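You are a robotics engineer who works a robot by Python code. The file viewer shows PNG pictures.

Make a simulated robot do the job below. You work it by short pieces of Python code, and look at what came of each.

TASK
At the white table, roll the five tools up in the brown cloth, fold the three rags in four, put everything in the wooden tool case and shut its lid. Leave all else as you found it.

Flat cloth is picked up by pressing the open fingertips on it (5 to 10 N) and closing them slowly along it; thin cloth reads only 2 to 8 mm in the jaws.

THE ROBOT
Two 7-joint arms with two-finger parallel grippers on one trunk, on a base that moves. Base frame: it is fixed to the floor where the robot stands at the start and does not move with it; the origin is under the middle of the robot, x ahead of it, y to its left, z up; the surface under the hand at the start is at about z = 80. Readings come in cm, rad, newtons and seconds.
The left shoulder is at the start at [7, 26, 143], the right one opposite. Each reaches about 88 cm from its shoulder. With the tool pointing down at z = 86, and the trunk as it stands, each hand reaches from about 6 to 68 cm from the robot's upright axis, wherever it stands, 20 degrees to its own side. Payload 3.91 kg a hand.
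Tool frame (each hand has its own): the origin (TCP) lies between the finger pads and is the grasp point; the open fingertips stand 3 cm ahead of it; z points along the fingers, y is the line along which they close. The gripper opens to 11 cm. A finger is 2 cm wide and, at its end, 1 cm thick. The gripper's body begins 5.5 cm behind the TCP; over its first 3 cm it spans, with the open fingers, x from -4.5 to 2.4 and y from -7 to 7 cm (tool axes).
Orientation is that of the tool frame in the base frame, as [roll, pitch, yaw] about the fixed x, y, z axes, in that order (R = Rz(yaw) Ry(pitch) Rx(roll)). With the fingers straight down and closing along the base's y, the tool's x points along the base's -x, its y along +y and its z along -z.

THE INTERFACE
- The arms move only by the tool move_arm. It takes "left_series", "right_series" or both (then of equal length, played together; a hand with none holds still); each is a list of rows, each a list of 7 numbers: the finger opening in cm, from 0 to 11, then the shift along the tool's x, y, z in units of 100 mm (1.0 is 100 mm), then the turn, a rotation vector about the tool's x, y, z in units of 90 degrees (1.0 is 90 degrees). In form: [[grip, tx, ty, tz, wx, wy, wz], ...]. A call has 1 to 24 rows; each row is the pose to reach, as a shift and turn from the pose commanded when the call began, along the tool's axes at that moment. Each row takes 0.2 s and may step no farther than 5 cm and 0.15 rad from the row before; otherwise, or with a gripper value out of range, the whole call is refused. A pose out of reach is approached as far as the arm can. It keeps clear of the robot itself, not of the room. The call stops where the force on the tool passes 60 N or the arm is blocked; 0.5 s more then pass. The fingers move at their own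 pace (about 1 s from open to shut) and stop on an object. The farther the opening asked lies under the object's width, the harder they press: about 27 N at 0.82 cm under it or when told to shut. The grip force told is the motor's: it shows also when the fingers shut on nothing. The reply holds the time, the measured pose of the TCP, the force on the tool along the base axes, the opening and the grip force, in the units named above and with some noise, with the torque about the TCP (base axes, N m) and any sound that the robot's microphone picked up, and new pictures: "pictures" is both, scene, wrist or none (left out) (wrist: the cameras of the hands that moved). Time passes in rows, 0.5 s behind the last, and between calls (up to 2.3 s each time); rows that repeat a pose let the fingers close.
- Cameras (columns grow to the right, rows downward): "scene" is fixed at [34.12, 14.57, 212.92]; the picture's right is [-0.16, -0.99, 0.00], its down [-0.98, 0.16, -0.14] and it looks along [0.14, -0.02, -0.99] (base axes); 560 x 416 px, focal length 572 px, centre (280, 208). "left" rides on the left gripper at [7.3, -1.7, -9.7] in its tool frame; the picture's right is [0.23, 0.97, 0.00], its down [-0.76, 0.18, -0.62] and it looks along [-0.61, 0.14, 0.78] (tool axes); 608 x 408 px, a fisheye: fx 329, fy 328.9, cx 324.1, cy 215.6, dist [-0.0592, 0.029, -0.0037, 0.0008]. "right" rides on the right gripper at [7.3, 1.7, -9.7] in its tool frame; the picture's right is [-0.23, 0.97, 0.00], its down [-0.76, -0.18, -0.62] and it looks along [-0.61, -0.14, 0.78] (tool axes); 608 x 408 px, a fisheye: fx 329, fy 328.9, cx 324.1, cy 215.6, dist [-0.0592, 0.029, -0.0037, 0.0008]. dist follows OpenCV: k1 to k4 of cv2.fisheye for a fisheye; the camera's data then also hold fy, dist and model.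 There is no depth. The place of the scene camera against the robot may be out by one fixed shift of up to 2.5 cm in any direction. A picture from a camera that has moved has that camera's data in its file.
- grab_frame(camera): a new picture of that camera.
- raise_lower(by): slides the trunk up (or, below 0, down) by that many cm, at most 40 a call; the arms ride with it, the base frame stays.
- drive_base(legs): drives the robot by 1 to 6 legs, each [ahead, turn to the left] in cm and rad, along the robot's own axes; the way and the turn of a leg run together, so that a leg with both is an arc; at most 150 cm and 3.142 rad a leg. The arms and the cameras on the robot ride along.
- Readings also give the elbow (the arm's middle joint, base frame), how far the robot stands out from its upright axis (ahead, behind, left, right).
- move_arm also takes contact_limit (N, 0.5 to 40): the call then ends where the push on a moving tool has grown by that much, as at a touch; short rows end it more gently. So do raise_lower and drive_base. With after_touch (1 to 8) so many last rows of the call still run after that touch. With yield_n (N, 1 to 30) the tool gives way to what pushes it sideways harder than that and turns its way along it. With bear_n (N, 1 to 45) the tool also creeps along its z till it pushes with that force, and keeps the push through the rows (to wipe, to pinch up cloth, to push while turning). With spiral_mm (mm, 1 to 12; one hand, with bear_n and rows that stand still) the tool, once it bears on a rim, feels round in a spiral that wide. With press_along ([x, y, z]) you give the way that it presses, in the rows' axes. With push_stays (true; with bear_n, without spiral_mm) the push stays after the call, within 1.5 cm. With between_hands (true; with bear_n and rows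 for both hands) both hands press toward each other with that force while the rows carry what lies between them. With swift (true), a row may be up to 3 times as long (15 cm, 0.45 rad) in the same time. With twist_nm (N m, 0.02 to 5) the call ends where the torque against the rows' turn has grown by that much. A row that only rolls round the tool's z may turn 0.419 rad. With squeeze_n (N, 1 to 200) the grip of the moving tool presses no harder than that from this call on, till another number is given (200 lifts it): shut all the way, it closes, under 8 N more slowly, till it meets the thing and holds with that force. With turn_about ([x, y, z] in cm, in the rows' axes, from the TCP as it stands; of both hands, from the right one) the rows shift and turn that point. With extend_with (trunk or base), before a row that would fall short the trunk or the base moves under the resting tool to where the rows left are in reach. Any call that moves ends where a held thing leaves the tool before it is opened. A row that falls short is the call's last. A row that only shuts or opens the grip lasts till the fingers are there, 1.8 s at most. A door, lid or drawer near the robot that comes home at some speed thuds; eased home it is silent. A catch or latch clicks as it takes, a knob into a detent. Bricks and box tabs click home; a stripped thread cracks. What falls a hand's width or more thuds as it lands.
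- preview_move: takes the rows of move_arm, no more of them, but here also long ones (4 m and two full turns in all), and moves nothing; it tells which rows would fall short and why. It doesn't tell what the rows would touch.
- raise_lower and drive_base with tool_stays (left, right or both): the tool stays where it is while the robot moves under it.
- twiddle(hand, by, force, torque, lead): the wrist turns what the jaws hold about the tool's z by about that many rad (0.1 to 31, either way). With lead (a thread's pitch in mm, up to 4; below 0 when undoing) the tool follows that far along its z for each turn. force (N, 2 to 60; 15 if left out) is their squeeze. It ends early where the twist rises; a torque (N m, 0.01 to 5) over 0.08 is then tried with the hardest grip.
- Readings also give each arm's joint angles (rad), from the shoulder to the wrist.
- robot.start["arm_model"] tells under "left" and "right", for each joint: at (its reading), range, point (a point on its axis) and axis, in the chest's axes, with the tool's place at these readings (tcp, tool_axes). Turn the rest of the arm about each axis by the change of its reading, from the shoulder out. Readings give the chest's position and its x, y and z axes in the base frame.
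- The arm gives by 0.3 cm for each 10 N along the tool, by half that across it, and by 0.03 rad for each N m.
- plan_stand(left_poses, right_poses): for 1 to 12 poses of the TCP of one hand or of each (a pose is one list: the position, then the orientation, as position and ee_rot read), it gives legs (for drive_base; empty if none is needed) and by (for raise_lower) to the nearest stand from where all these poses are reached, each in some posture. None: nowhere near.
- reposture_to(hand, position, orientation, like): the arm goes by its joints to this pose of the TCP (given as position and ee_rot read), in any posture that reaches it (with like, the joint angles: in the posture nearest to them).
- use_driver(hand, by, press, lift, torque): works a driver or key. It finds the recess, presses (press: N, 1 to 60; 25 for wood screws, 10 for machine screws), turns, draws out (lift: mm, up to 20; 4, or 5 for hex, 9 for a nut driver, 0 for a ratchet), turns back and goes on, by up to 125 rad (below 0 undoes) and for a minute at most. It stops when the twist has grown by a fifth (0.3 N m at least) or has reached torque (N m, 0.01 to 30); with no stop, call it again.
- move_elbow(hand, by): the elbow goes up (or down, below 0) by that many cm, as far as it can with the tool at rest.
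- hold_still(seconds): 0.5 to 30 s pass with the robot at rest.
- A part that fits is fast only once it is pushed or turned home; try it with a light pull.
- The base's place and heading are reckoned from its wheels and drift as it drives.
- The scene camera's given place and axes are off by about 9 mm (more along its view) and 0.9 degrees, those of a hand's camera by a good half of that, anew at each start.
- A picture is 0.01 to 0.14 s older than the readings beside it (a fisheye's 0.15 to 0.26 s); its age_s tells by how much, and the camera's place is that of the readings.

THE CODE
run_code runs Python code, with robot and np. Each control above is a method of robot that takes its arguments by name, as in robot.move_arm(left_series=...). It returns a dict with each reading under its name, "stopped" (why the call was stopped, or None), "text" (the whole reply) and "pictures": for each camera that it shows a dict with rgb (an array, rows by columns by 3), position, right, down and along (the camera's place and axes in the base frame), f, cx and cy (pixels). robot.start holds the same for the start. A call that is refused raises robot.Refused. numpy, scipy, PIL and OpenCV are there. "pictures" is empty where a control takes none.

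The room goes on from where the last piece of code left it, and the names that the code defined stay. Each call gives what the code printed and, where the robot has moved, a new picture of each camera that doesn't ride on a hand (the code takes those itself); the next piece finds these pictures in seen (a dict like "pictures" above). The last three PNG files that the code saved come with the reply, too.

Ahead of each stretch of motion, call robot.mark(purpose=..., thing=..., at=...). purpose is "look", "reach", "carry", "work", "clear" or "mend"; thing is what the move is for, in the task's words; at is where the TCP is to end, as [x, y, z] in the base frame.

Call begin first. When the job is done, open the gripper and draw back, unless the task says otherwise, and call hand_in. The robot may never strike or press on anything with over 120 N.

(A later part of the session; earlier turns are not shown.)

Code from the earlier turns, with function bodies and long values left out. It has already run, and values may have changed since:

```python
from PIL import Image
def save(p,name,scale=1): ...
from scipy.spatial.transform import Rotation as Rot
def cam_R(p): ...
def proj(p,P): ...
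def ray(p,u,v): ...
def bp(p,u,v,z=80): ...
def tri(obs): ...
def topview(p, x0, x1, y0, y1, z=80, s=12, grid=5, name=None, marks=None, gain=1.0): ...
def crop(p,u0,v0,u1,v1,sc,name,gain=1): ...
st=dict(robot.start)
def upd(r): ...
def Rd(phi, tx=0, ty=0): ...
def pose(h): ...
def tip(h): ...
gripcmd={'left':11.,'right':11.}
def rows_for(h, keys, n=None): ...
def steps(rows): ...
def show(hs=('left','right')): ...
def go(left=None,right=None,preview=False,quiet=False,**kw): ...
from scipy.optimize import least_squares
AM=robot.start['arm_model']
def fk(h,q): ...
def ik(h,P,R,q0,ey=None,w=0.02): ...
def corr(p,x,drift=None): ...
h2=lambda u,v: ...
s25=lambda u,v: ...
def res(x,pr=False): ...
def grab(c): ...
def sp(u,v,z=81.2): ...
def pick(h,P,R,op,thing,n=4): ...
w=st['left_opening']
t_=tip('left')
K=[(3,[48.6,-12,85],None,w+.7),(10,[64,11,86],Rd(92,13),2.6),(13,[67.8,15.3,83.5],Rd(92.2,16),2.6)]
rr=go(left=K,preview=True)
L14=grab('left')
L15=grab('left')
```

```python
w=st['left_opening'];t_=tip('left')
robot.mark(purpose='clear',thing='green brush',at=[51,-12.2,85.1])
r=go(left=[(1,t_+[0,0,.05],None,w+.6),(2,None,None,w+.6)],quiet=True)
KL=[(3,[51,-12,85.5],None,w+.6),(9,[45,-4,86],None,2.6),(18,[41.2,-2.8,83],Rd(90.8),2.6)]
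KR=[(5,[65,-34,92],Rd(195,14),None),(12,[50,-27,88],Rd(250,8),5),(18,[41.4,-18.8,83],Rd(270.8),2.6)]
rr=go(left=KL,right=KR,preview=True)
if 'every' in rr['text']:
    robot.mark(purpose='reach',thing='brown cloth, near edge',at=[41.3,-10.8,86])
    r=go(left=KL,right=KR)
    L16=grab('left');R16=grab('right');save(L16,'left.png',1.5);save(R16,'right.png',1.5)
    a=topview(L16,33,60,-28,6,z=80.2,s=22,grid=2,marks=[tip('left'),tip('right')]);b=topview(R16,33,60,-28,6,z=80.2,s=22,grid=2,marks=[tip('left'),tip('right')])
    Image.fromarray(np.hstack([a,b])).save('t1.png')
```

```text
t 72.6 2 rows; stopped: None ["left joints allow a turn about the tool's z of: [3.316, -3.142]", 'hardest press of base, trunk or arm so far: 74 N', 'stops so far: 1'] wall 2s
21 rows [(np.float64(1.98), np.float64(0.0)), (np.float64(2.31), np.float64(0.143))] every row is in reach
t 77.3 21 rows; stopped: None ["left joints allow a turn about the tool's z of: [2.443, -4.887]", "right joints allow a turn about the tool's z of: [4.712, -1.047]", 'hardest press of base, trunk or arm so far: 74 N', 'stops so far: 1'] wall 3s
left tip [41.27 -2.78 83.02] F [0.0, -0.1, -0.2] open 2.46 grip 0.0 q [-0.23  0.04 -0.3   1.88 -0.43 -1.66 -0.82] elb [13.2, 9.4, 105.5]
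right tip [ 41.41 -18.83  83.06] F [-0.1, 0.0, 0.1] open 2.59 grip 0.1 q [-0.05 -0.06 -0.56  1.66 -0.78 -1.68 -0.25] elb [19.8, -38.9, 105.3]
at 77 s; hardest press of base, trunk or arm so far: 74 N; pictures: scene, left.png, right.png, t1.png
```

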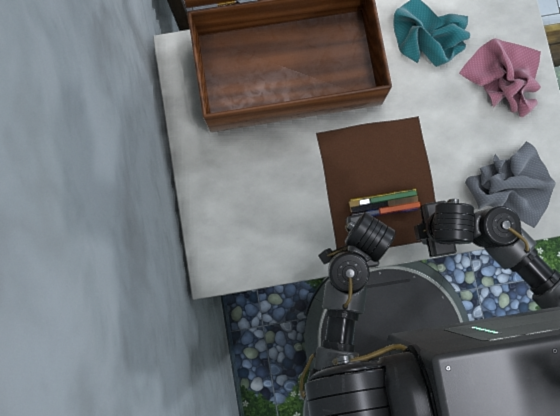

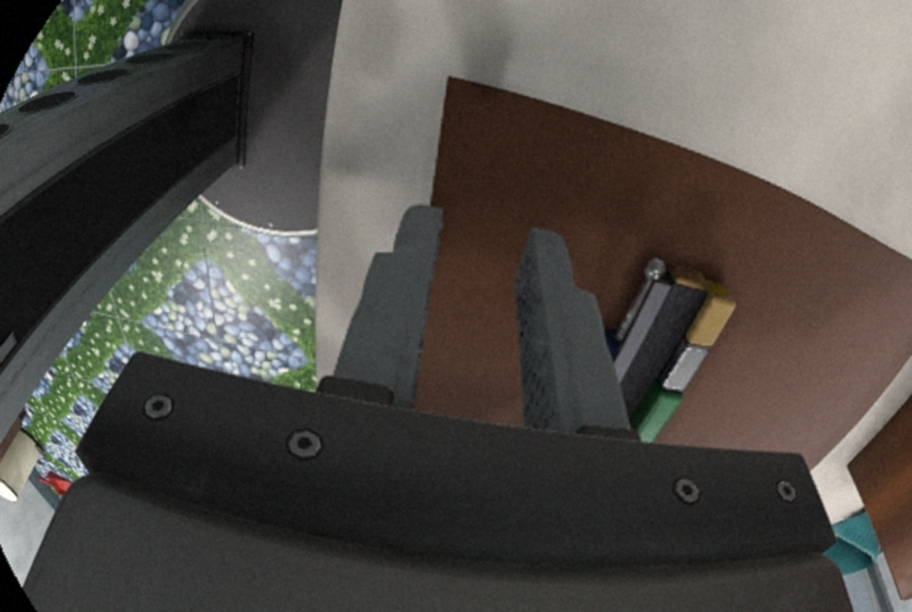

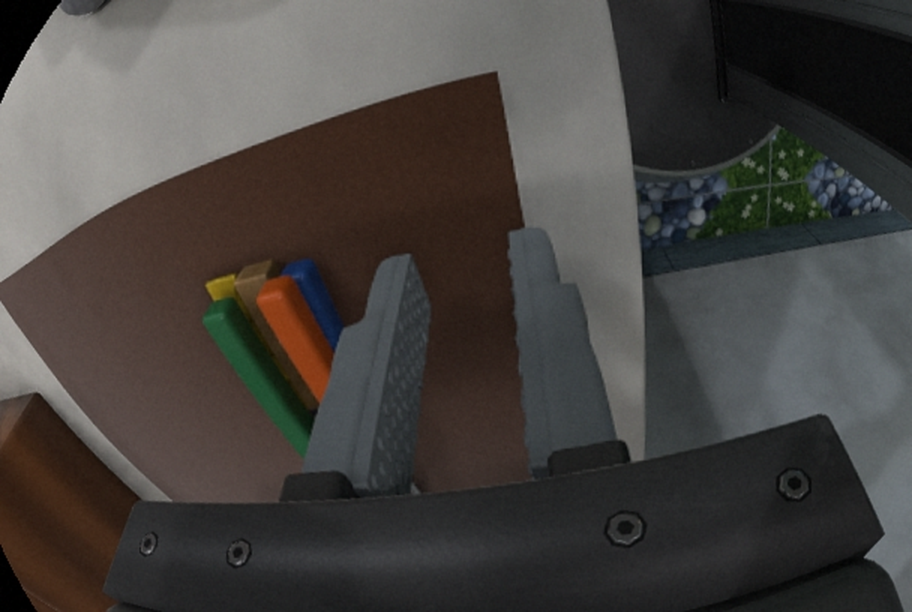

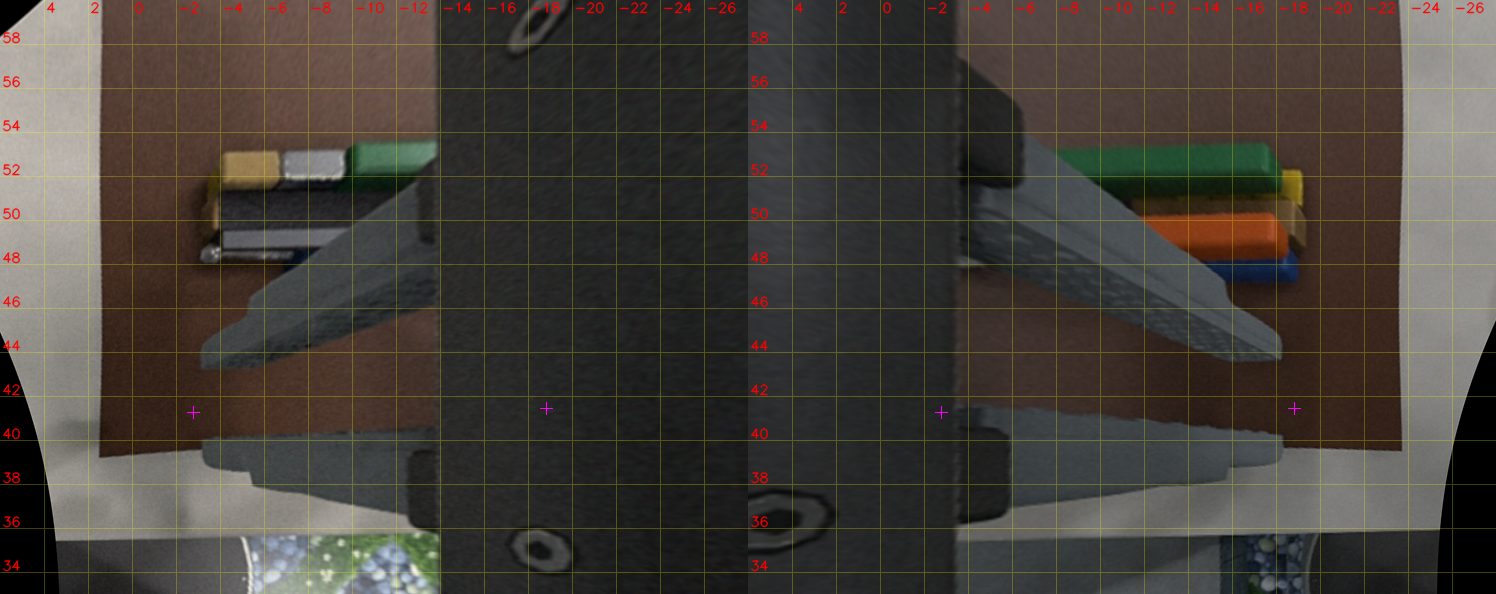

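```python
robot.mark(purpose='reach',thing='brown cloth, near edge',at=[41.3,-10.8,83.2])
r=go(left=[(4,[41.3,-2.8,80.25],Rd(90.8),2.5)],right=[(4,[41.4,-18.8,80.25],Rd(270.8),2.6)])
def pinch(hs,n=8,f=7,hold=3,**kw):
    a={}
    for h in hs:
        g0=gripcmd[h]
        a[h+'_series']=[[g0,0,0,0,0,0,0]]*hold+[[float(g),0,0,0,0,0,0] for g in np.linspace(g0,0,n+1)[1:]]+[[0,0,0,0,0,0,0]]
        gripcmd[h]=0
    r=upd(robot.move_arm(**a,bear_n=f,**kw))
    print('t',st['time'],r['stopped'],[l for l in r['text'].split('\n') if not l.startswith(('left_','right_','chest','stands','trunk','robot x','time','left joints','right joints','hardest','stops so'))]);show(hs);return r
r=pinch(['left','right'],n=6)
L17=grab('left');R17=grab('right');save(L17,'left.png',1.5);save(R17,'right.png',1.5)
```

```text
t 78.6 4 rows; stopped: None ["left joints allow a turn about the tool's z of: [2.967, -5.061]", "right joints allow a turn about the tool's z of: [4.538, -3.491]", 'hardest press of base, trunk or arm so far: 74 N', 'stops so far: 1'] wall 3s
left tip [41.31 -2.76 80.27] F [-0.3, -0.4, -0.1] open 2.46 grip 0.0 q [-0.2   0.08 -0.37  1.78 -0.42 -1.58 -0.76] elb [14.4, 11.0, 105.4]
right tip [ 41.42 -18.84  80.19] F [-0.1, 0.1, -0.2] open 2.59 grip 0.0 q [ 0.01 -0.01 -0.66  1.56 -0.74 -1.58 -0.18] elb [21.9, -40.7, 105.3]
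t 85.9 None []
left tip [41.28 -2.81 80.1 ] F [-0.8, 0.7, 8.6] open 0.21 grip 8.8 q [-0.2   0.08 -0.37  1.78 -0.42 -1.57 -0.76] elb [14.4, 11.0, 105.4]
right tip [ 41.36 -18.7   80.06] F [0.5, 0.6, 7.5] open 0.22 grip 4.4 q [ 0.01 -0.   -0.67  1.56 -0.74 -1.57 -0.18] elb [22.0, -40.9, 105.3]
at 86 s; hardest press of base, trunk or arm so far: 74 N; pictures: scene, left.png, right.png
```

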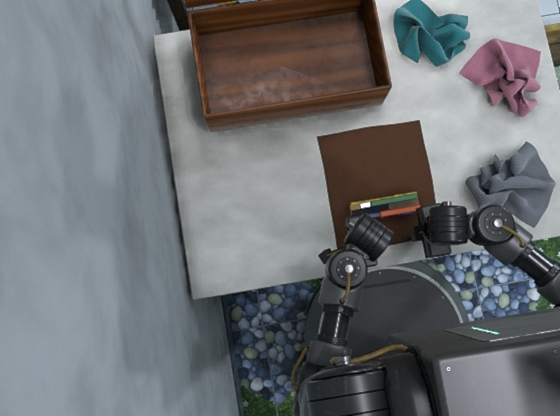

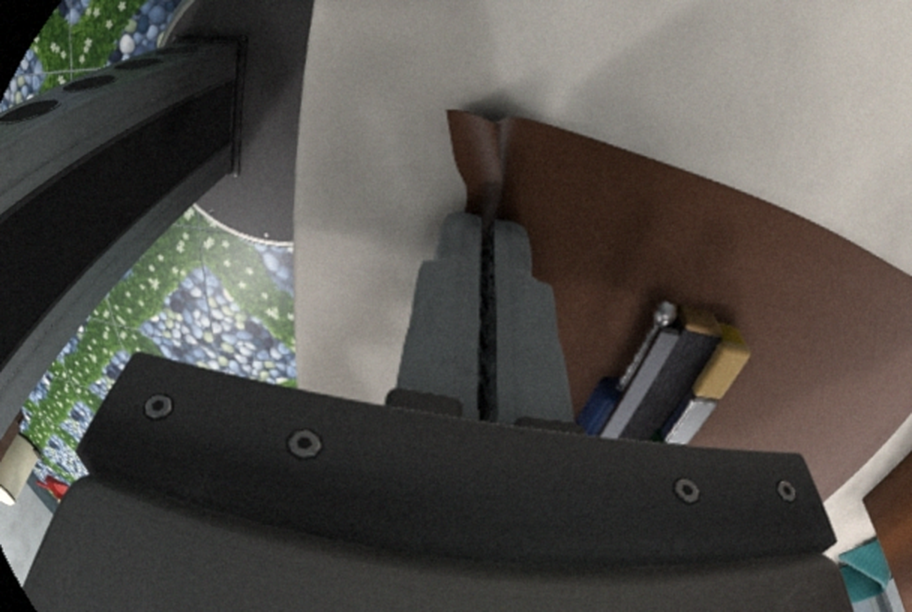

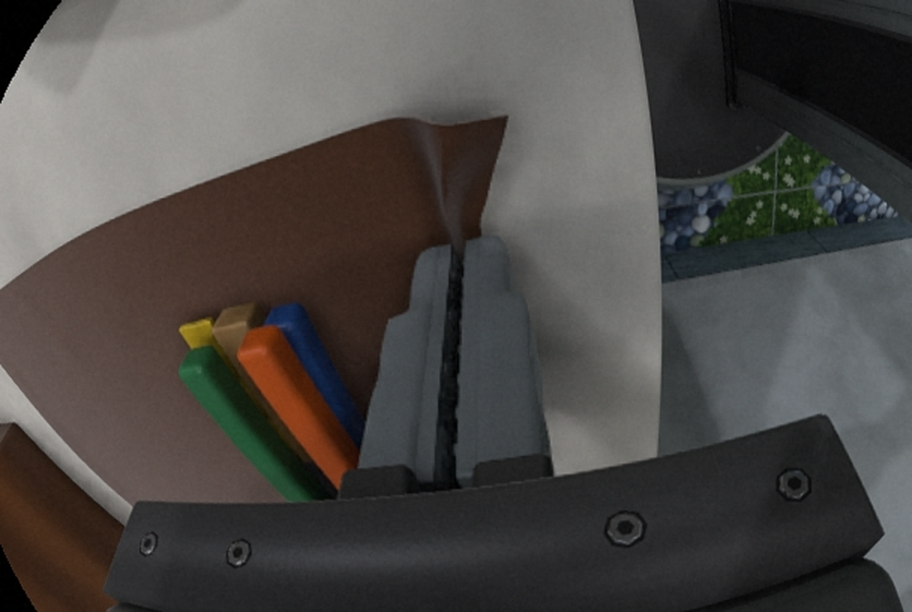

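```python
def two(path,yl,yr,phi=90.8,dxr=0.1):
    # path: (row,x,z,lean,grip)
    return dict(left=[(t,[x,yl,z],Rd(phi,a),g) for t,x,z,a,g in path],right=[(t,[x+dxr,yr,z],Rd(phi+180,a),g) for t,x,z,a,g in path])
K=two([(2,40.6,81.2,0,0),(5,41.3,83,0,0),(8,43.6,84.7,-5,0),(11,46.2,85.1,-10,0),(14,48.2,84.3,-15,0),(16,49.0,83.4,-17,0)],-2.8,-18.7)
rr=go(**K,preview=True)
if 'every' in rr['text']:
    robot.mark(purpose='work',thing='brown cloth, over the tools',at=[49.9,-10.8,86.3])
    r=go(**K)
    L18=grab('left');R18=grab('right');save(L18,'left.png',1.5);save(R18,'right.png',1.5)
```

```text
16 rows [(np.float64(1.15), np.float64(0.036)), (np.float64(1.15), np.float64(0.036))] right hand would fall short: row 13, 14, 15, 16 (row 13: the arm would meet the robot's body; short by 0.9 cm and 0.035 rad; another posture of the arm reaches the last pose; with extend_with the robot looks for a place from which the rows are in reach)
at 86 s; hardest press of base, trunk or arm so far: 74 N; pictures: scene
```

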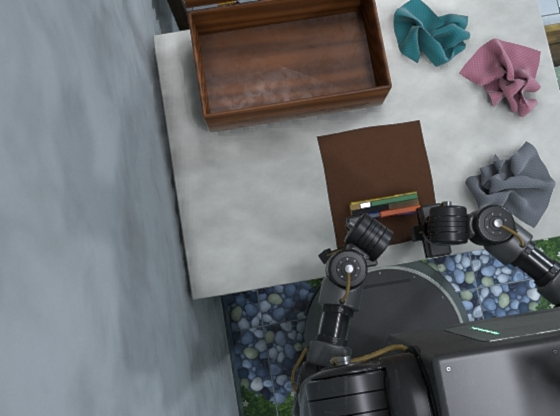

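```python
K=two([(2,40.6,81.2,0,0),(5,41.3,83,0,0),(8,43.6,84.7,-2,0),(11,46.2,85.1,-5,0),(14,48.2,84.3,-8,0),(16,49.0,83.4,-10,0)],-2.8,-18.7)
rr=go(**K,preview=True)
if 'every' in rr['text']:
    robot.mark(purpose='work',thing='brown cloth, over the tools',at=[49.5,-10.8,86.3])
    r=go(**K)
    L18=grab('left');R18=grab('right');save(L18,'left.png',1.5);save(R18,'right.png',1.5)
```

```text
16 rows [(np.float64(1.1), np.float64(0.02)), (np.float64(1.1), np.float64(0.02))] right hand would fall short: row 15, 16 (row 15: the arm would meet the robot's body; short by 0.8 cm and 0.017 rad; another posture of the arm reaches the last pose; with extend_with the robot looks for a place from which the rows are in reach)
at 86 s; hardest press of base, trunk or arm so far: 74 N; pictures: scene
```

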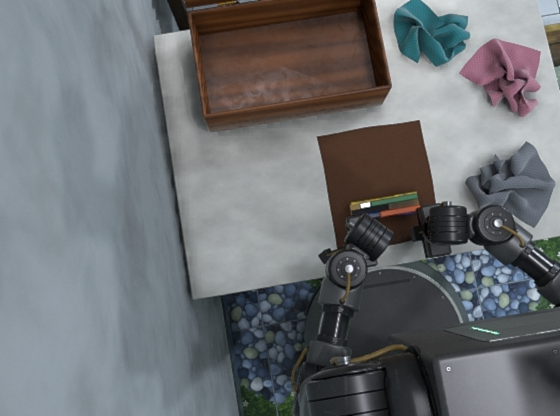

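```python
def two(path,yl,yr,phi=90.8,dxr=0.1,k=0.7):
    return dict(left=[(t,[x,yl,z],Rd(phi,a),g) for t,x,z,a,g in path],right=[(t,[x+dxr,yr,z],Rd(phi+180,a,max(0,-a*k)),g) for t,x,z,a,g in path])
K=two([(2,40.6,81.2,0,0),(5,41.3,83,0,0),(8,43.6,84.7,-4,0),(11,46.2,85.1,-8,0),(14,48.2,84.3,-11,0),(16,49.0,83.4,-12,0)],-2.8,-18.7)
rr=go(**K,preview=True)
if 'every' in rr['text']:
    robot.mark(purpose='work',thing='brown cloth, over the tools',at=[49.5,-10.8,86.3])
    r=go(**K)
    L18=grab('left');R18=grab('right');save(L18,'left.png',1.5);save(R18,'right.png',1.5)
```

```text
16 rows [(np.float64(1.13), np.float64(0.028)), (np.float64(1.13), np.float64(0.035))] right hand would fall short: row 13, 14, 15, 16 (row 13: the arm would meet the robot's body; short by 0.8 cm and 0.017 rad; another posture of the arm reaches the last pose; with extend_with the robot looks for a place from which the rows are in reach)
at 86 s; hardest press of base, trunk or arm so far: 74 N; pictures: scene
```

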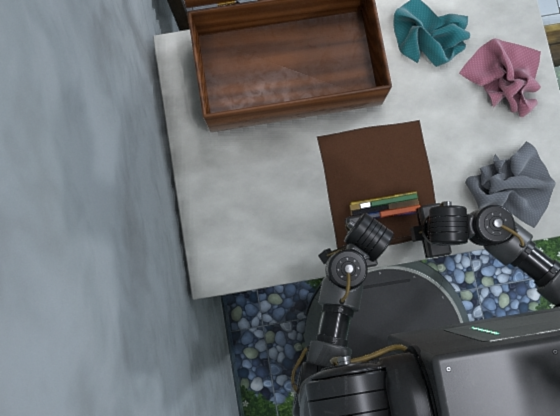

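```python
base=[(2,40.6,81.2,0),(5,41.3,83,0),(8,43.6,84.7,.3),(11,46.2,85.1,.6),(14,48.2,84.3,.9),(16,49.0,83.4,1)]
for a,b in [(0,0),(-5,0),(-10,-6),(-10,15),(0,8)]:
    print(a,b,end=' ');go(right=[(t,[x+.1,-18.7,z],Rd(270.8,a*s_,b*s_),0) for t,x,z,s_ in base],preview=True)
    print('   ',ik('right',np.array([49.1,-18.7,83.4])-3*Rd(270.8,a,b)[:,2],Rd(270.8,a,b),np.array(st['right_joint angles']))[0].round(2))
```

```text
0 0 16 rows [(np.float64(1.06), np.float64(0.001))] every row is in reach
    [ 0.11 -0.13 -0.46  1.48 -0.78 -1.66 -0.34]
-5 0 16 rows [(np.float64(1.09), np.float64(0.011))] every row is in reach
    [ 0.12 -0.2  -0.35  1.42 -0.77 -1.73 -0.43]
-10 -6 16 rows [(np.float64(1.11), np.float64(0.025))] right hand would fall short: row 15, 16 (row 15: the arm would meet the robot's body; short by 0.7 cm and 0.017 rad; another posture of the arm reaches the last pose; with extend_with the robot looks for a place from which the rows are in reach)
    [ 0.19 -0.23 -0.37  1.3  -0.72 -1.82 -0.44]
-10 15 16 rows [(np.float64(1.12), np.float64(0.038))] right hand would fall short: row 12, 13, 14, 15, 16 (row 12: the arm would meet the robot's body; short by 0.8 cm and 0.035 rad; another posture of the arm reaches the last pose; with extend_with the robot looks for a place from which the rows are in reach)
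    [ 0.07 -0.36  0.1   1.42 -0.88 -1.71 -0.73]
0 8 16 rows [(np.float64(1.06), np.float64(0.017))] every row is in reach
    [ 0.05 -0.16 -0.29  1.52 -0.87 -1.58 -0.42]
at 86 s; hardest press of base, trunk or arm so far: 74 N; pictures: scene
```

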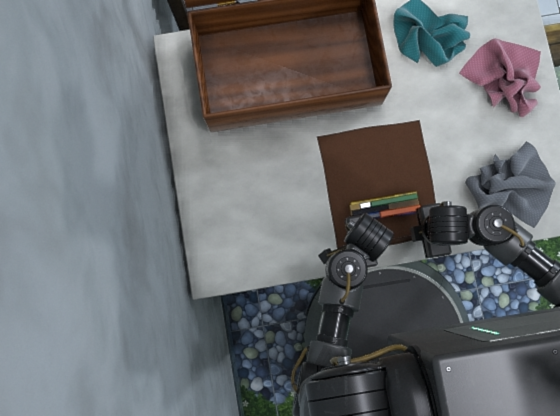

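```python
K=two([(t,x,z,-5*s_,0) for t,x,z,s_ in base],-2.8,-18.7,k=0)
rr=go(**K,preview=True)
if 'every' in rr['text']:
    robot.mark(purpose='work',thing='brown cloth, over the tools',at=[49.3,-10.8,86.3])
    r=go(**K)
    L18=grab('left');R18=grab('right');save(L18,'left.png',1.5);save(R18,'right.png',1.5)
```

```text
16 rows [(np.float64(1.09), np.float64(0.011)), (np.float64(1.09), np.float64(0.011))] every row is in reach
t 90.2 16 rows; stopped: None ["left joints allow a turn about the tool's z of: [1.222, -5.061]", "right joints allow a turn about the tool's z of: [2.269, 0.0]", 'hardest press of base, trunk or arm so far: 74 N', 'stops so far: 1'] wall 28s
left tip [49.   -2.74 83.17] F [-0.3, -0.3, -0.3] open 0.19 grip 8.7 q [-0.02 -0.09 -0.16  1.66 -0.42 -1.76 -0.98] elb [21.4, 5.2, 105.4]
right tip [ 49.15 -18.74  83.09] F [-0.1, 0.6, -0.2] open 0.21 grip 4.5 q [ 0.1  -0.14 -0.52  1.47 -0.23 -1.7  -0.82] elb [25.4, -36.1, 106.3]
at 90 s; hardest press of base, trunk or arm so far: 74 N; pictures: scene, left.png, right.png
```

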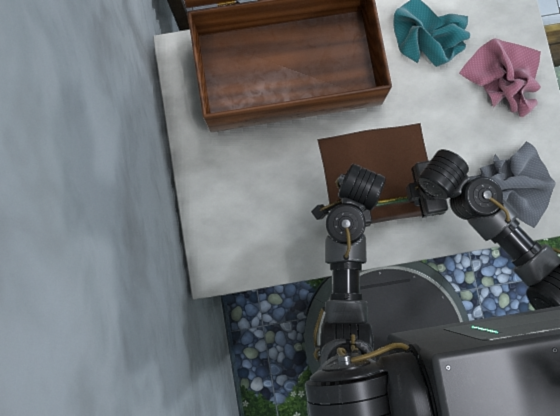

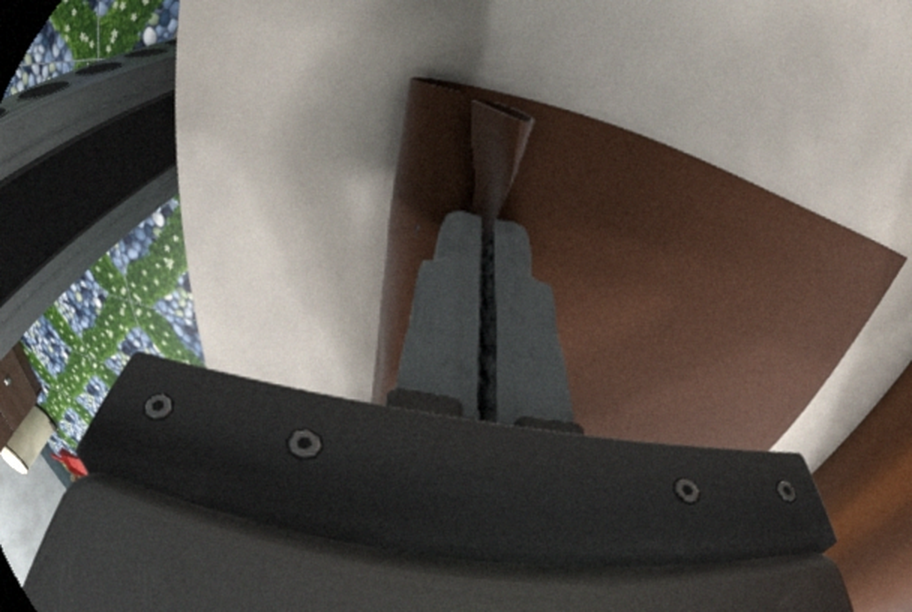

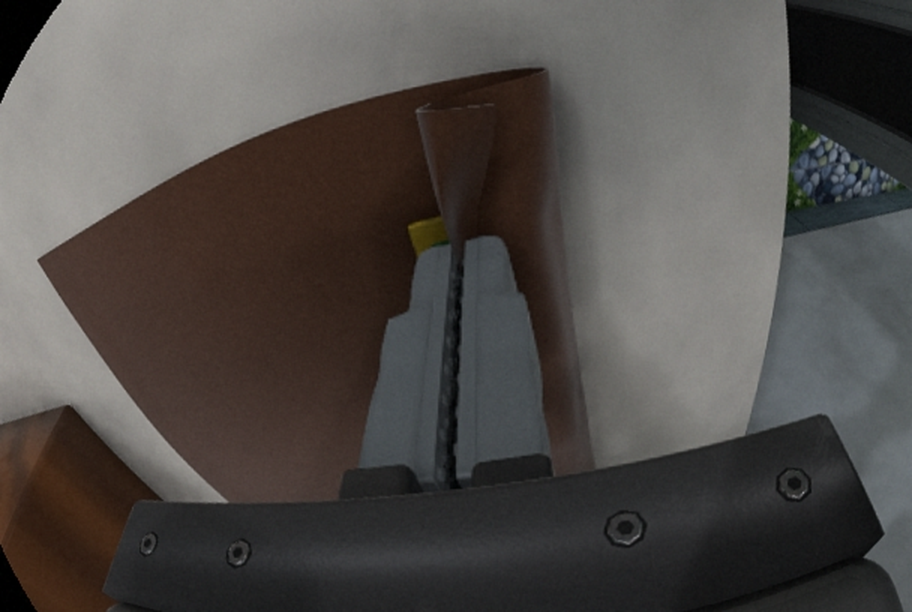

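```python
robot.mark(purpose='work',thing='brown cloth, over the tools',at=[53,-10.8,86.3])
K=two([(2,49.7,83.15,-5,0),(4,50.7,83.15,-4,2.0),(5,51.2,83.15,-3,2.5),(9,54.0,83.0,0,2.5)],-2.8,-18.7,k=0)
r=go(**K)
robot.mark(purpose='reach',thing='brown cloth, far edge',at=[65.5,-10.8,86.5])
K=two([(4,58,85,0,2.5),(9,65.3,83.5,0,2.5)],-2.3,-19.2,k=0)
rr=go(**K,preview=True)
if 'every' in rr['text']:
    r=go(**K)
L19=grab('left');R19=grab('right');save(L19,'left.png',1.5);save(R19,'right.png',1.5)
def both(x0,x1,y0,y1,z=80.2,s=22,name='t1.png',pl=None,pr=None,grid=2,gain=1.3):
    pl=pl or grab('left');pr=pr or grab('right');m=[tip('left'),tip('right')]
    Image.fromarray(np.hstack([topview(p,x0,x1,y0,y1,z=z,s=s,grid=grid,marks=m,gain=gain) for p in(pl,pr)])).save(name)
both(40,76,-28,6,pl=L19,pr=R19)
```

```text
t 92.8 9 rows; stopped: None ["left joints allow a turn about the tool's z of: [2.793, -5.236]", "right joints allow a turn about the tool's z of: [0.524, -1.571]", 'hardest press of base, trunk or arm so far: 74 N', 'stops so far: 1'] wall 12s
left tip [54.03 -2.81 82.94] F [0.0, 0.1, -0.4] open 2.51 grip 0.1 q [ 0.08 -0.04 -0.22  1.57 -0.41 -1.65 -0.93] elb [24.8, 6.7, 105.6]
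right tip [ 54.1  -18.71  83.02] F [-0.2, 0.1, -0.1] open 2.53 grip 0.1 q [ 0.2  -0.13 -0.54  1.37 -0.22 -1.62 -0.8 ] elb [29.0, -36.4, 107.0]
9 rows [(np.float64(1.79), np.float64(0.002)), (np.float64(1.79), np.float64(0.003))] right hand would fall short: row 2, 3, 4, 5, 6, 7, 8, 9 (row 2: the arm would meet the robot's body; short by 0.7 cm and 0.0 rad; another posture of the arm reaches the last pose; with extend_with the robot looks for a place from which the rows are in reach)
at 93 s; hardest press of base, trunk or arm so far: 74 N; pictures: scene, left.png, right.png, t1.png
```

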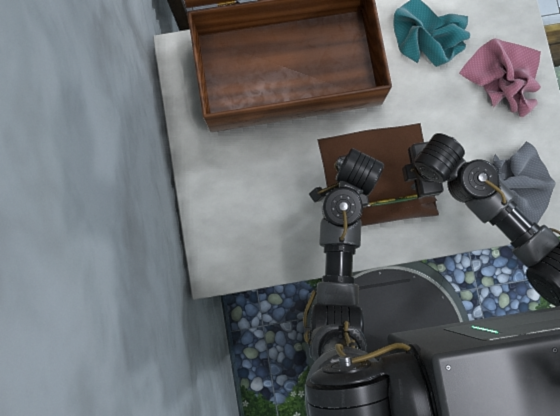

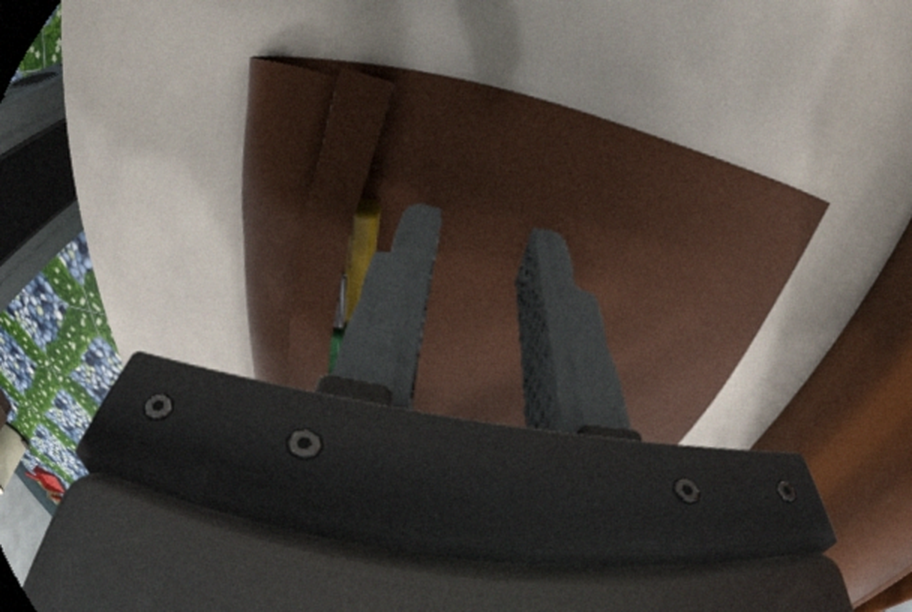

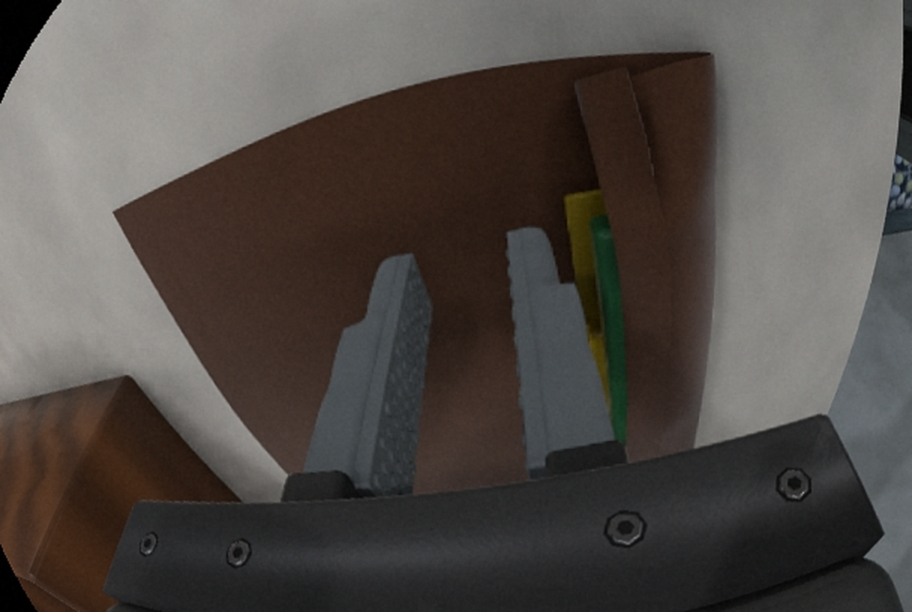

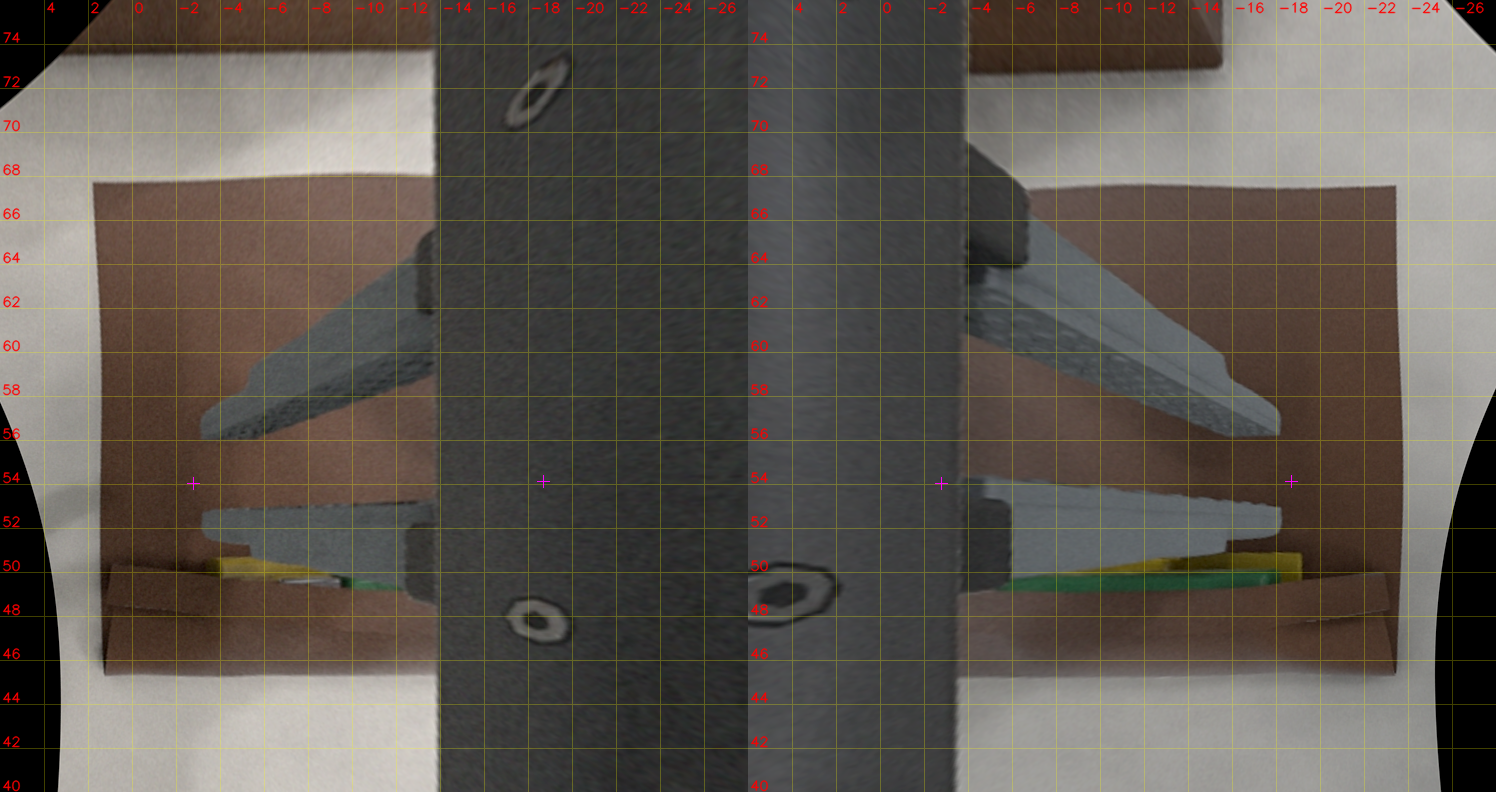

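```python
robot.mark(purpose='reach',thing='brown cloth, far edge',at=[65.5,-10.8,86.5])
r=upd(robot.move_elbow(hand='right',by=4));print(r['stopped']);show(['right'])
K=two([(4,58,84.5,0,2.5),(9,65.8,83,0,2.5)],-2.3,-19.2,k=0)
rr=go(**K,preview=True)
if 'every' in rr['text']:
    r=go(**K)
    both(52,76,-28,6)
```

```text
None
right tip [ 54.06 -18.7   83.  ] F [0.2, 0.2, -0.2] open 2.53 grip 0.0 q [ 0.23 -0.14 -0.45  1.32 -0.7  -1.6  -0.42] elb [30.5, -36.4, 107.5]
9 rows [(np.float64(1.91), np.float64(0.001)), (np.float64(1.91), np.float64(0.003))] right hand would fall short: row 1, 2, 3, 4, 5, 6, 7, 8, 9 (row 1: the arm would meet the robot's body; short by 0.7 cm and 0.0 rad; another posture of the arm reaches the last pose; with extend_with the robot looks for a place from which the rows are in reach)
at 94 s; hardest press of base, trunk or arm so far: 74 N; pictures: scene
```

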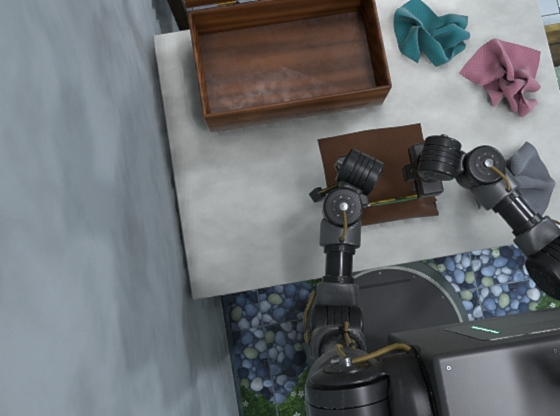

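```python
def ikj(h,P,R,q0,j,val):
    lo,hi=np.array(AM[h]['range']).T
    def f(q):
        p,r_,pts=fk(h,q);return np.concatenate([(p-P),30*Rot.from_matrix(R.T@r_).as_rotvec(),[10*(q[j]-val)]])
    s_=least_squares(f,np.clip(q0,lo+1e-3,hi-1e-3),bounds=(lo,hi));return s_.x,np.linalg.norm(s_.fun),fk(h,s_.x)[2][3]
q0=np.array(st['right_joint angles'])
for P in (pose('right')[0],np.array([65.9,-19.2,86])):
    for v in(-0.3,-0.45,-0.6,-0.8,-1.0,-1.2):
        qq,e,el=ikj('right',P,Rd(270.8),q0,2,v);print(qq.round(2),round(e,2),el.round(1))
t_=tip('right')
for d in([2,0,0],[0,-2,0],[0,2,0],[0,0,2],[0,0,-2],[-2,0,0],[4,-3,0]):
    print(d,end=' ');go(right=[(3,t_+d,None,None)],preview=True)
```

```text
[ 0.28 -0.15 -0.37  1.26 -1.08 -1.6  -0.1 ] 1.0 [ 32.3 -36.  108.2]
[ 0.24 -0.13 -0.45  1.32 -0.73 -1.59 -0.38] 0.0 [ 30.6 -36.5 107.5]
[ 0.19 -0.13 -0.6   1.38  0.04 -1.61 -1.01] 0.0 [ 28.6 -36.4 107. ]
[ 0.23 -0.2  -0.76  1.28  0.97 -1.59 -1.77] 0.51 [ 29.8 -33.5 108. ]
[ 0.26 -0.18 -0.85  1.27  1.13 -1.63 -1.85] 2.03 [ 30.6 -33.8 108.2]
[ 0.34 -0.17 -1.    1.23  1.47 -1.75 -2.05] 3.35 [ 32.9 -34.1 108.9]
[ 0.52 -0.37 -0.3   0.76  0.67 -1.32 -1.79] 0.0 [ 39.1 -28.4 114.3]
[ 0.58 -0.17 -0.45  0.8  -0.56 -1.36 -0.56] 0.0 [ 41.7 -35.1 113.6]
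[ 0.69 -0.14 -0.6   0.67 -0.86 -1.2  -0.2 ] 0.0 [ 44.9 -35.9 116.1]
[ 0.79 -0.13 -0.8   0.56 -0.99 -1.01  0.02] 0.0 [ 47.1 -35.6 118.5]
[ 0.86 -0.14 -1.    0.49 -1.05 -0.83  0.18] 0.0 [ 48.4 -34.9 120.3]
[ 0.92 -0.16 -1.2   0.45 -1.08 -0.64  0.31] 0.0 [ 49.2 -33.9 121.7]
[2, 0, 0] 3 rows [(np.float64(0.81), np.float64(0.0))] right hand would fall short: row 1, 2, 3 (row 1: the arm would meet the robot's body; short by 0.4 cm and 0.0 rad; another posture of the arm reaches the last pose; with extend_with the robot looks for a place from which the rows are in reach)
[0, -2, 0] 3 rows [(np.float64(0.81), np.float64(0.0))] every row is in reach
[0, 2, 0] 3 rows [(np.float64(0.81), np.float64(0.0))] right hand would fall short: row 1, 2, 3 (row 1: the arm would meet the robot's body; short by 0.6 cm and 0.0 rad; another posture of the arm reaches the last pose; with extend_with the robot looks for a place from which the rows are in reach)
[0, 0, 2] 3 rows [(np.float64(0.81), np.float64(0.0))] every row is in reach
[0, 0, -2] 3 rows [(np.float64(0.81), np.float64(0.0))] every row is in reach
[-2, 0, 0] 3 rows [(np.float64(0.81), np.float64(0.0))] every row is in reach
[4, -3, 0] 3 rows [(np.float64(2.04), np.float64(0.0))] every row is in reach
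at 94 s; hardest press of base, trunk or arm so far: 74 N; pictures: scene
```

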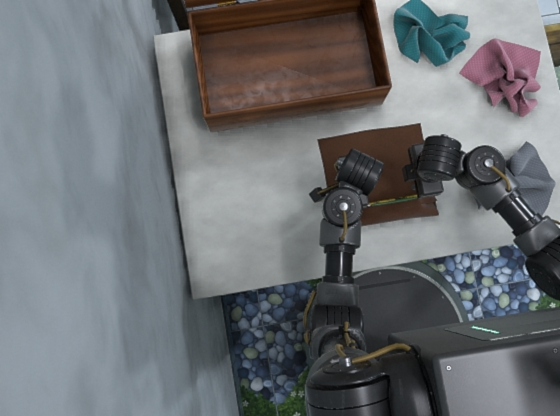

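```python
for yr,b in[(-20.5,0),(-20.5,-3),(-20.5,-6)]:
    print(yr,b,end=' ');go(right=[(3,[57,yr,84.5],Rd(270.8,0,b),2.5),(9,[65.9,yr,83],None,2.5),(12,[65.9,yr,80],None,2.5),(16,[58,yr,91],None,0),(20,[48,yr,93],None,0),(24,[40,yr,82],None,0)],preview=True)
```

```text
-20.5 0 24 rows [(np.float64(4.53), np.float64(0.003))] right hand would fall short: row 4, 5, 6, 7, 8, 9, 10, 11, 12, 13, 14, 15 (row 4: the arm would meet the robot's body; short by 1.3 cm and 0.0 rad; another posture of the arm reaches the last pose; with extend_with the robot looks for a place from which the rows are in reach)
-20.5 -3 24 rows [(np.float64(4.53), np.float64(0.021))] every row is in reach
-20.5 -6 24 rows [(np.float64(4.53), np.float64(0.044))] every row is in reach
at 94 s; hardest press of base, trunk or arm so far: 74 N; pictures: scene
```

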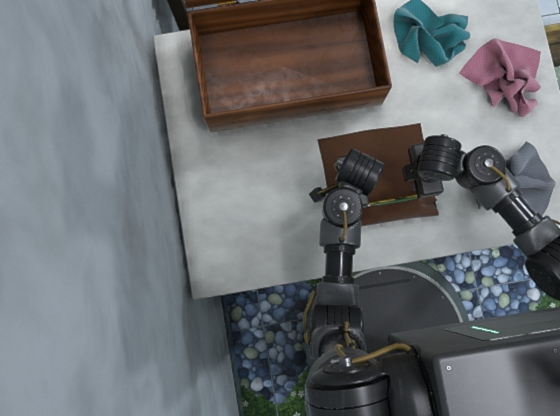

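```python
r=go(left=[(3,[57,-1.8,84.5],Rd(90.8),2.5),(9,[65.9,-1.2,82.5],None,2.5)],right=[(3,[57,-20.5,84.5],Rd(270.8,0,-3.5),2.5),(9,[65.9,-20.5,82.5],None,2.5)])
both(44,76,-28,6)
```

```text
t 96.3 9 rows; stopped: None ["left joints allow a turn about the tool's z of: [4.189, -2.269]", "right joints allow a turn about the tool's z of: [0.873, -4.189]", 'hardest press of base, trunk or arm so far: 74 N', 'stops so far: 1'] wall 1s
left tip [65.89 -1.21 82.48] F [-0.2, -0.1, -0.1] open 2.51 grip 0.0 q [ 0.4  -0.05 -0.17  1.1  -0.38 -1.5  -1.  ] elb [36.7, 6.7, 109.6]
right tip [ 65.93 -20.46  82.45] F [0.0, 0.4, -0.1] open 2.53 grip 0.1 q [ 0.58 -0.17 -0.49  0.78 -0.5  -1.39 -0.59] elb [41.9, -35.2, 113.7]
at 96 s; hardest press of base, trunk or arm so far: 74 N; pictures: scene, t1.png
```

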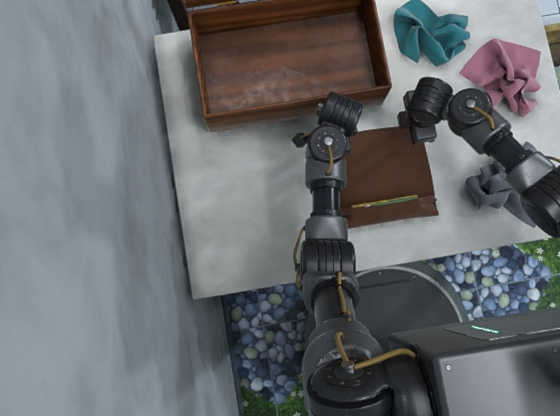

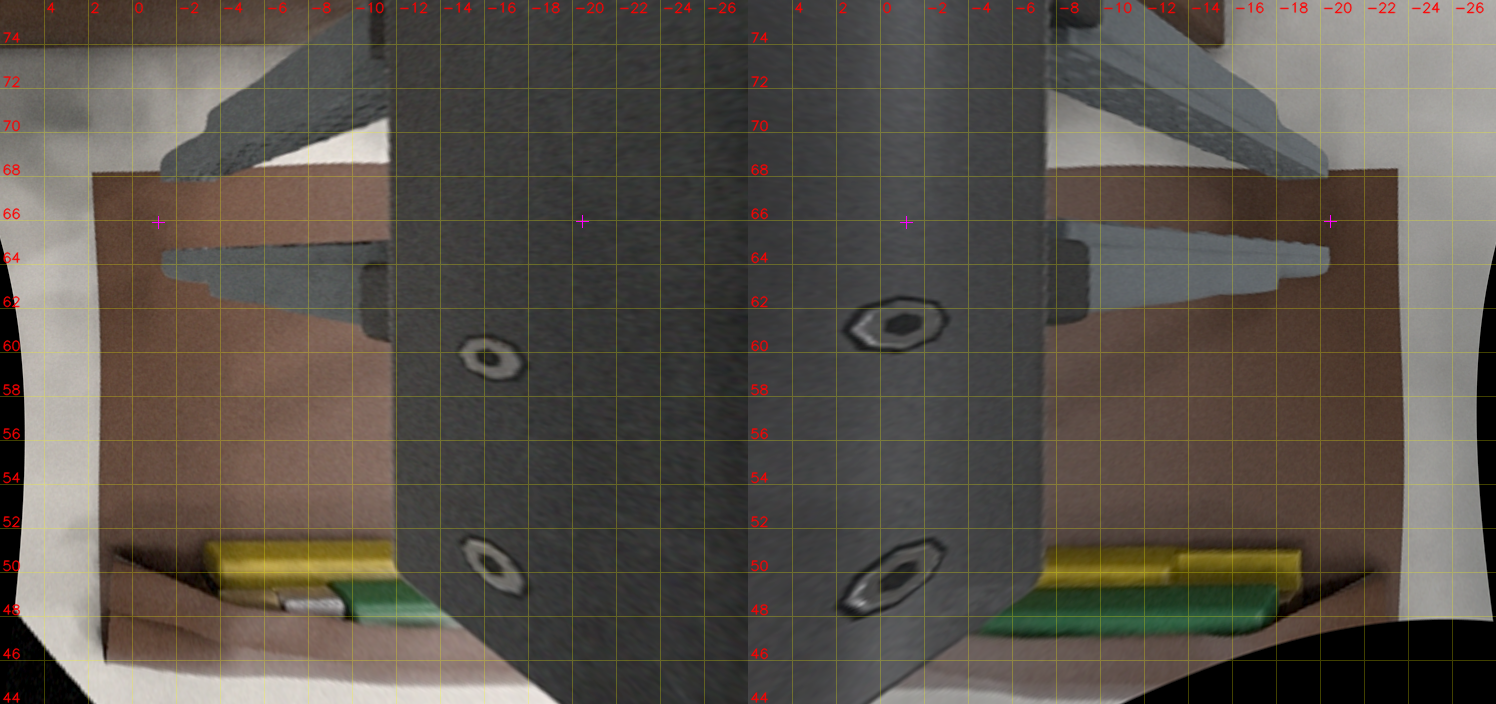

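```python
r=go(left=[(3,[66.45,-1.2,80.25],Rd(90.8),2.5)],right=[(3,[66.5,-20.5,80.25],Rd(270.8,0,-3.5),2.5)],quiet=True)
r=pinch(['left','right'],n=6,hold=2)
L20=grab('left');R20=grab('right');both(44,76,-28,6,pl=L20,pr=R20)
```

```text
t 97.9 3 rows; stopped: None ["left joints allow a turn about the tool's z of: [4.189, -1.92]", "right joints allow a turn about the tool's z of: [0.698, -2.793]", 'hardest press of base, trunk or arm so far: 74 N', 'stops so far: 1'] wall 2s
t 104.8 None []
left tip [66.43 -1.25 80.1 ] F [-1.2, 0.4, 6.5] open 0.26 grip 3.6 q [ 0.44 -0.04 -0.22  0.96 -0.35 -1.39 -1.  ] elb [37.9, 7.1, 110.3]
right tip [ 66.45 -20.42  80.12] F [-1.5, -0.2, 6.9] open 0.22 grip 3.7 q [ 0.64 -0.18 -0.55  0.61 -0.43 -1.24 -0.64] elb [43.2, -34.5, 115.0]
at 105 s; hardest press of base, trunk or arm so far: 74 N; pictures: scene, t1.png
```

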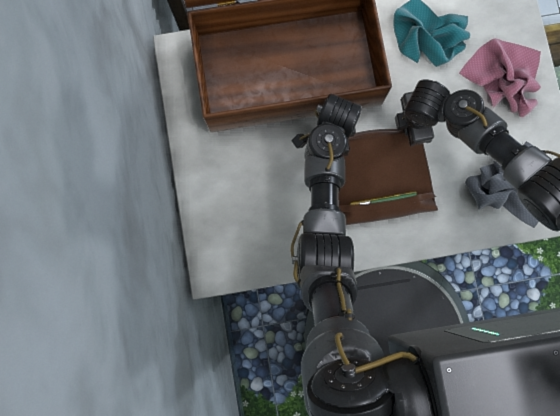

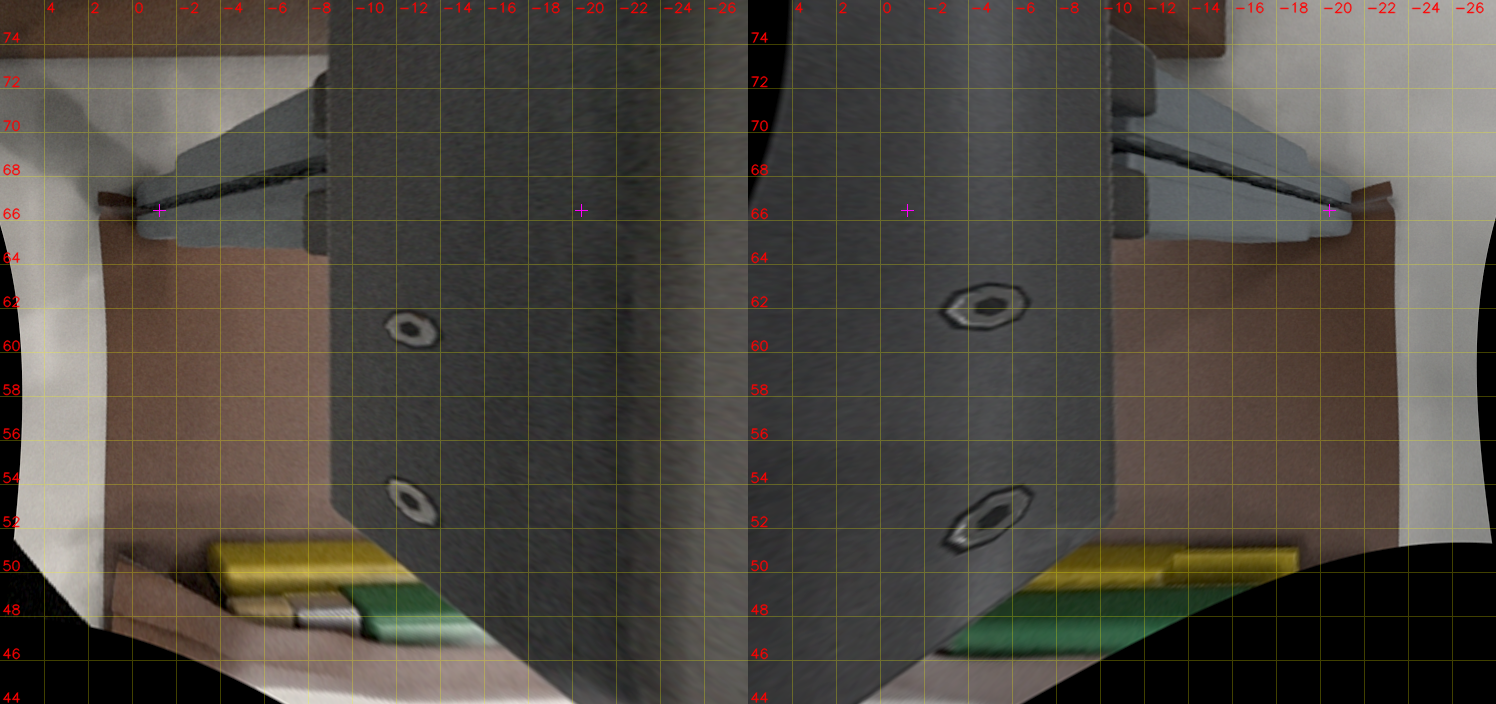

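```python
def two(path,yl,yr,phi=90.8,b=-3.5):
    return dict(left=[(t,[x,yl,z],Rd(phi,a),g) for t,x,z,a,g in path],right=[(t,[x,yr,z],Rd(phi+180,a,b),g) for t,x,z,a,g in path])
S3=grab('scene');crop(S3,310,110,460,250,6,'c1.png',1.4)
path=[(i*2,51.4+14.7*np.cos(np.radians(a)),80.2+14.7*np.sin(np.radians(a)),a/9,0) for i,a in enumerate([0,12,28,45,62,78,92]) if i]
K=two(path,-1.25,-20.45)
rr=go(**K,preview=True)
if 'every' in rr['text']:
    robot.mark(purpose='work',thing='brown cloth, round the tools',at=[50.5,-10.8,98])
    r=go(**K)
    L21=grab('left');R21=grab('right');save(L21,'left.png',1.5);save(R21,'right.png',1.5)
```

```text
12 rows [(np.float64(2.23), np.float64(0.017)), (np.float64(2.23), np.float64(0.017))] every row is in reach
t 109.6 12 rows; stopped: None ["left joints allow a turn about the tool's z of: [0.524, -0.349]", "right joints allow a turn about the tool's z of: [1.047, -5.061]", 'hardest press of base, trunk or arm so far: 74 N', 'stops so far: 1'] wall 29s
left tip [50.98 -1.19 94.51] F [0.1, -0.4, -0.3] open 0.18 grip 26.8 q [-0.08 -0.13 -0.11  2.08 -0.5  -1.89 -1.  ] elb [19.2, 3.8, 105.5]
right tip [ 51.01 -20.42  94.58] F [-0.3, 0.4, -0.2] open 0.21 grip 3.8 q [ 1.25 -0.02 -1.92  1.78 -1.43 -0.53  1.86] elb [54.7, -39.0, 130.3]
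at 110 s; hardest press of base, trunk or arm so far: 74 N; pictures: scene, c1.png, left.png, right.png
```

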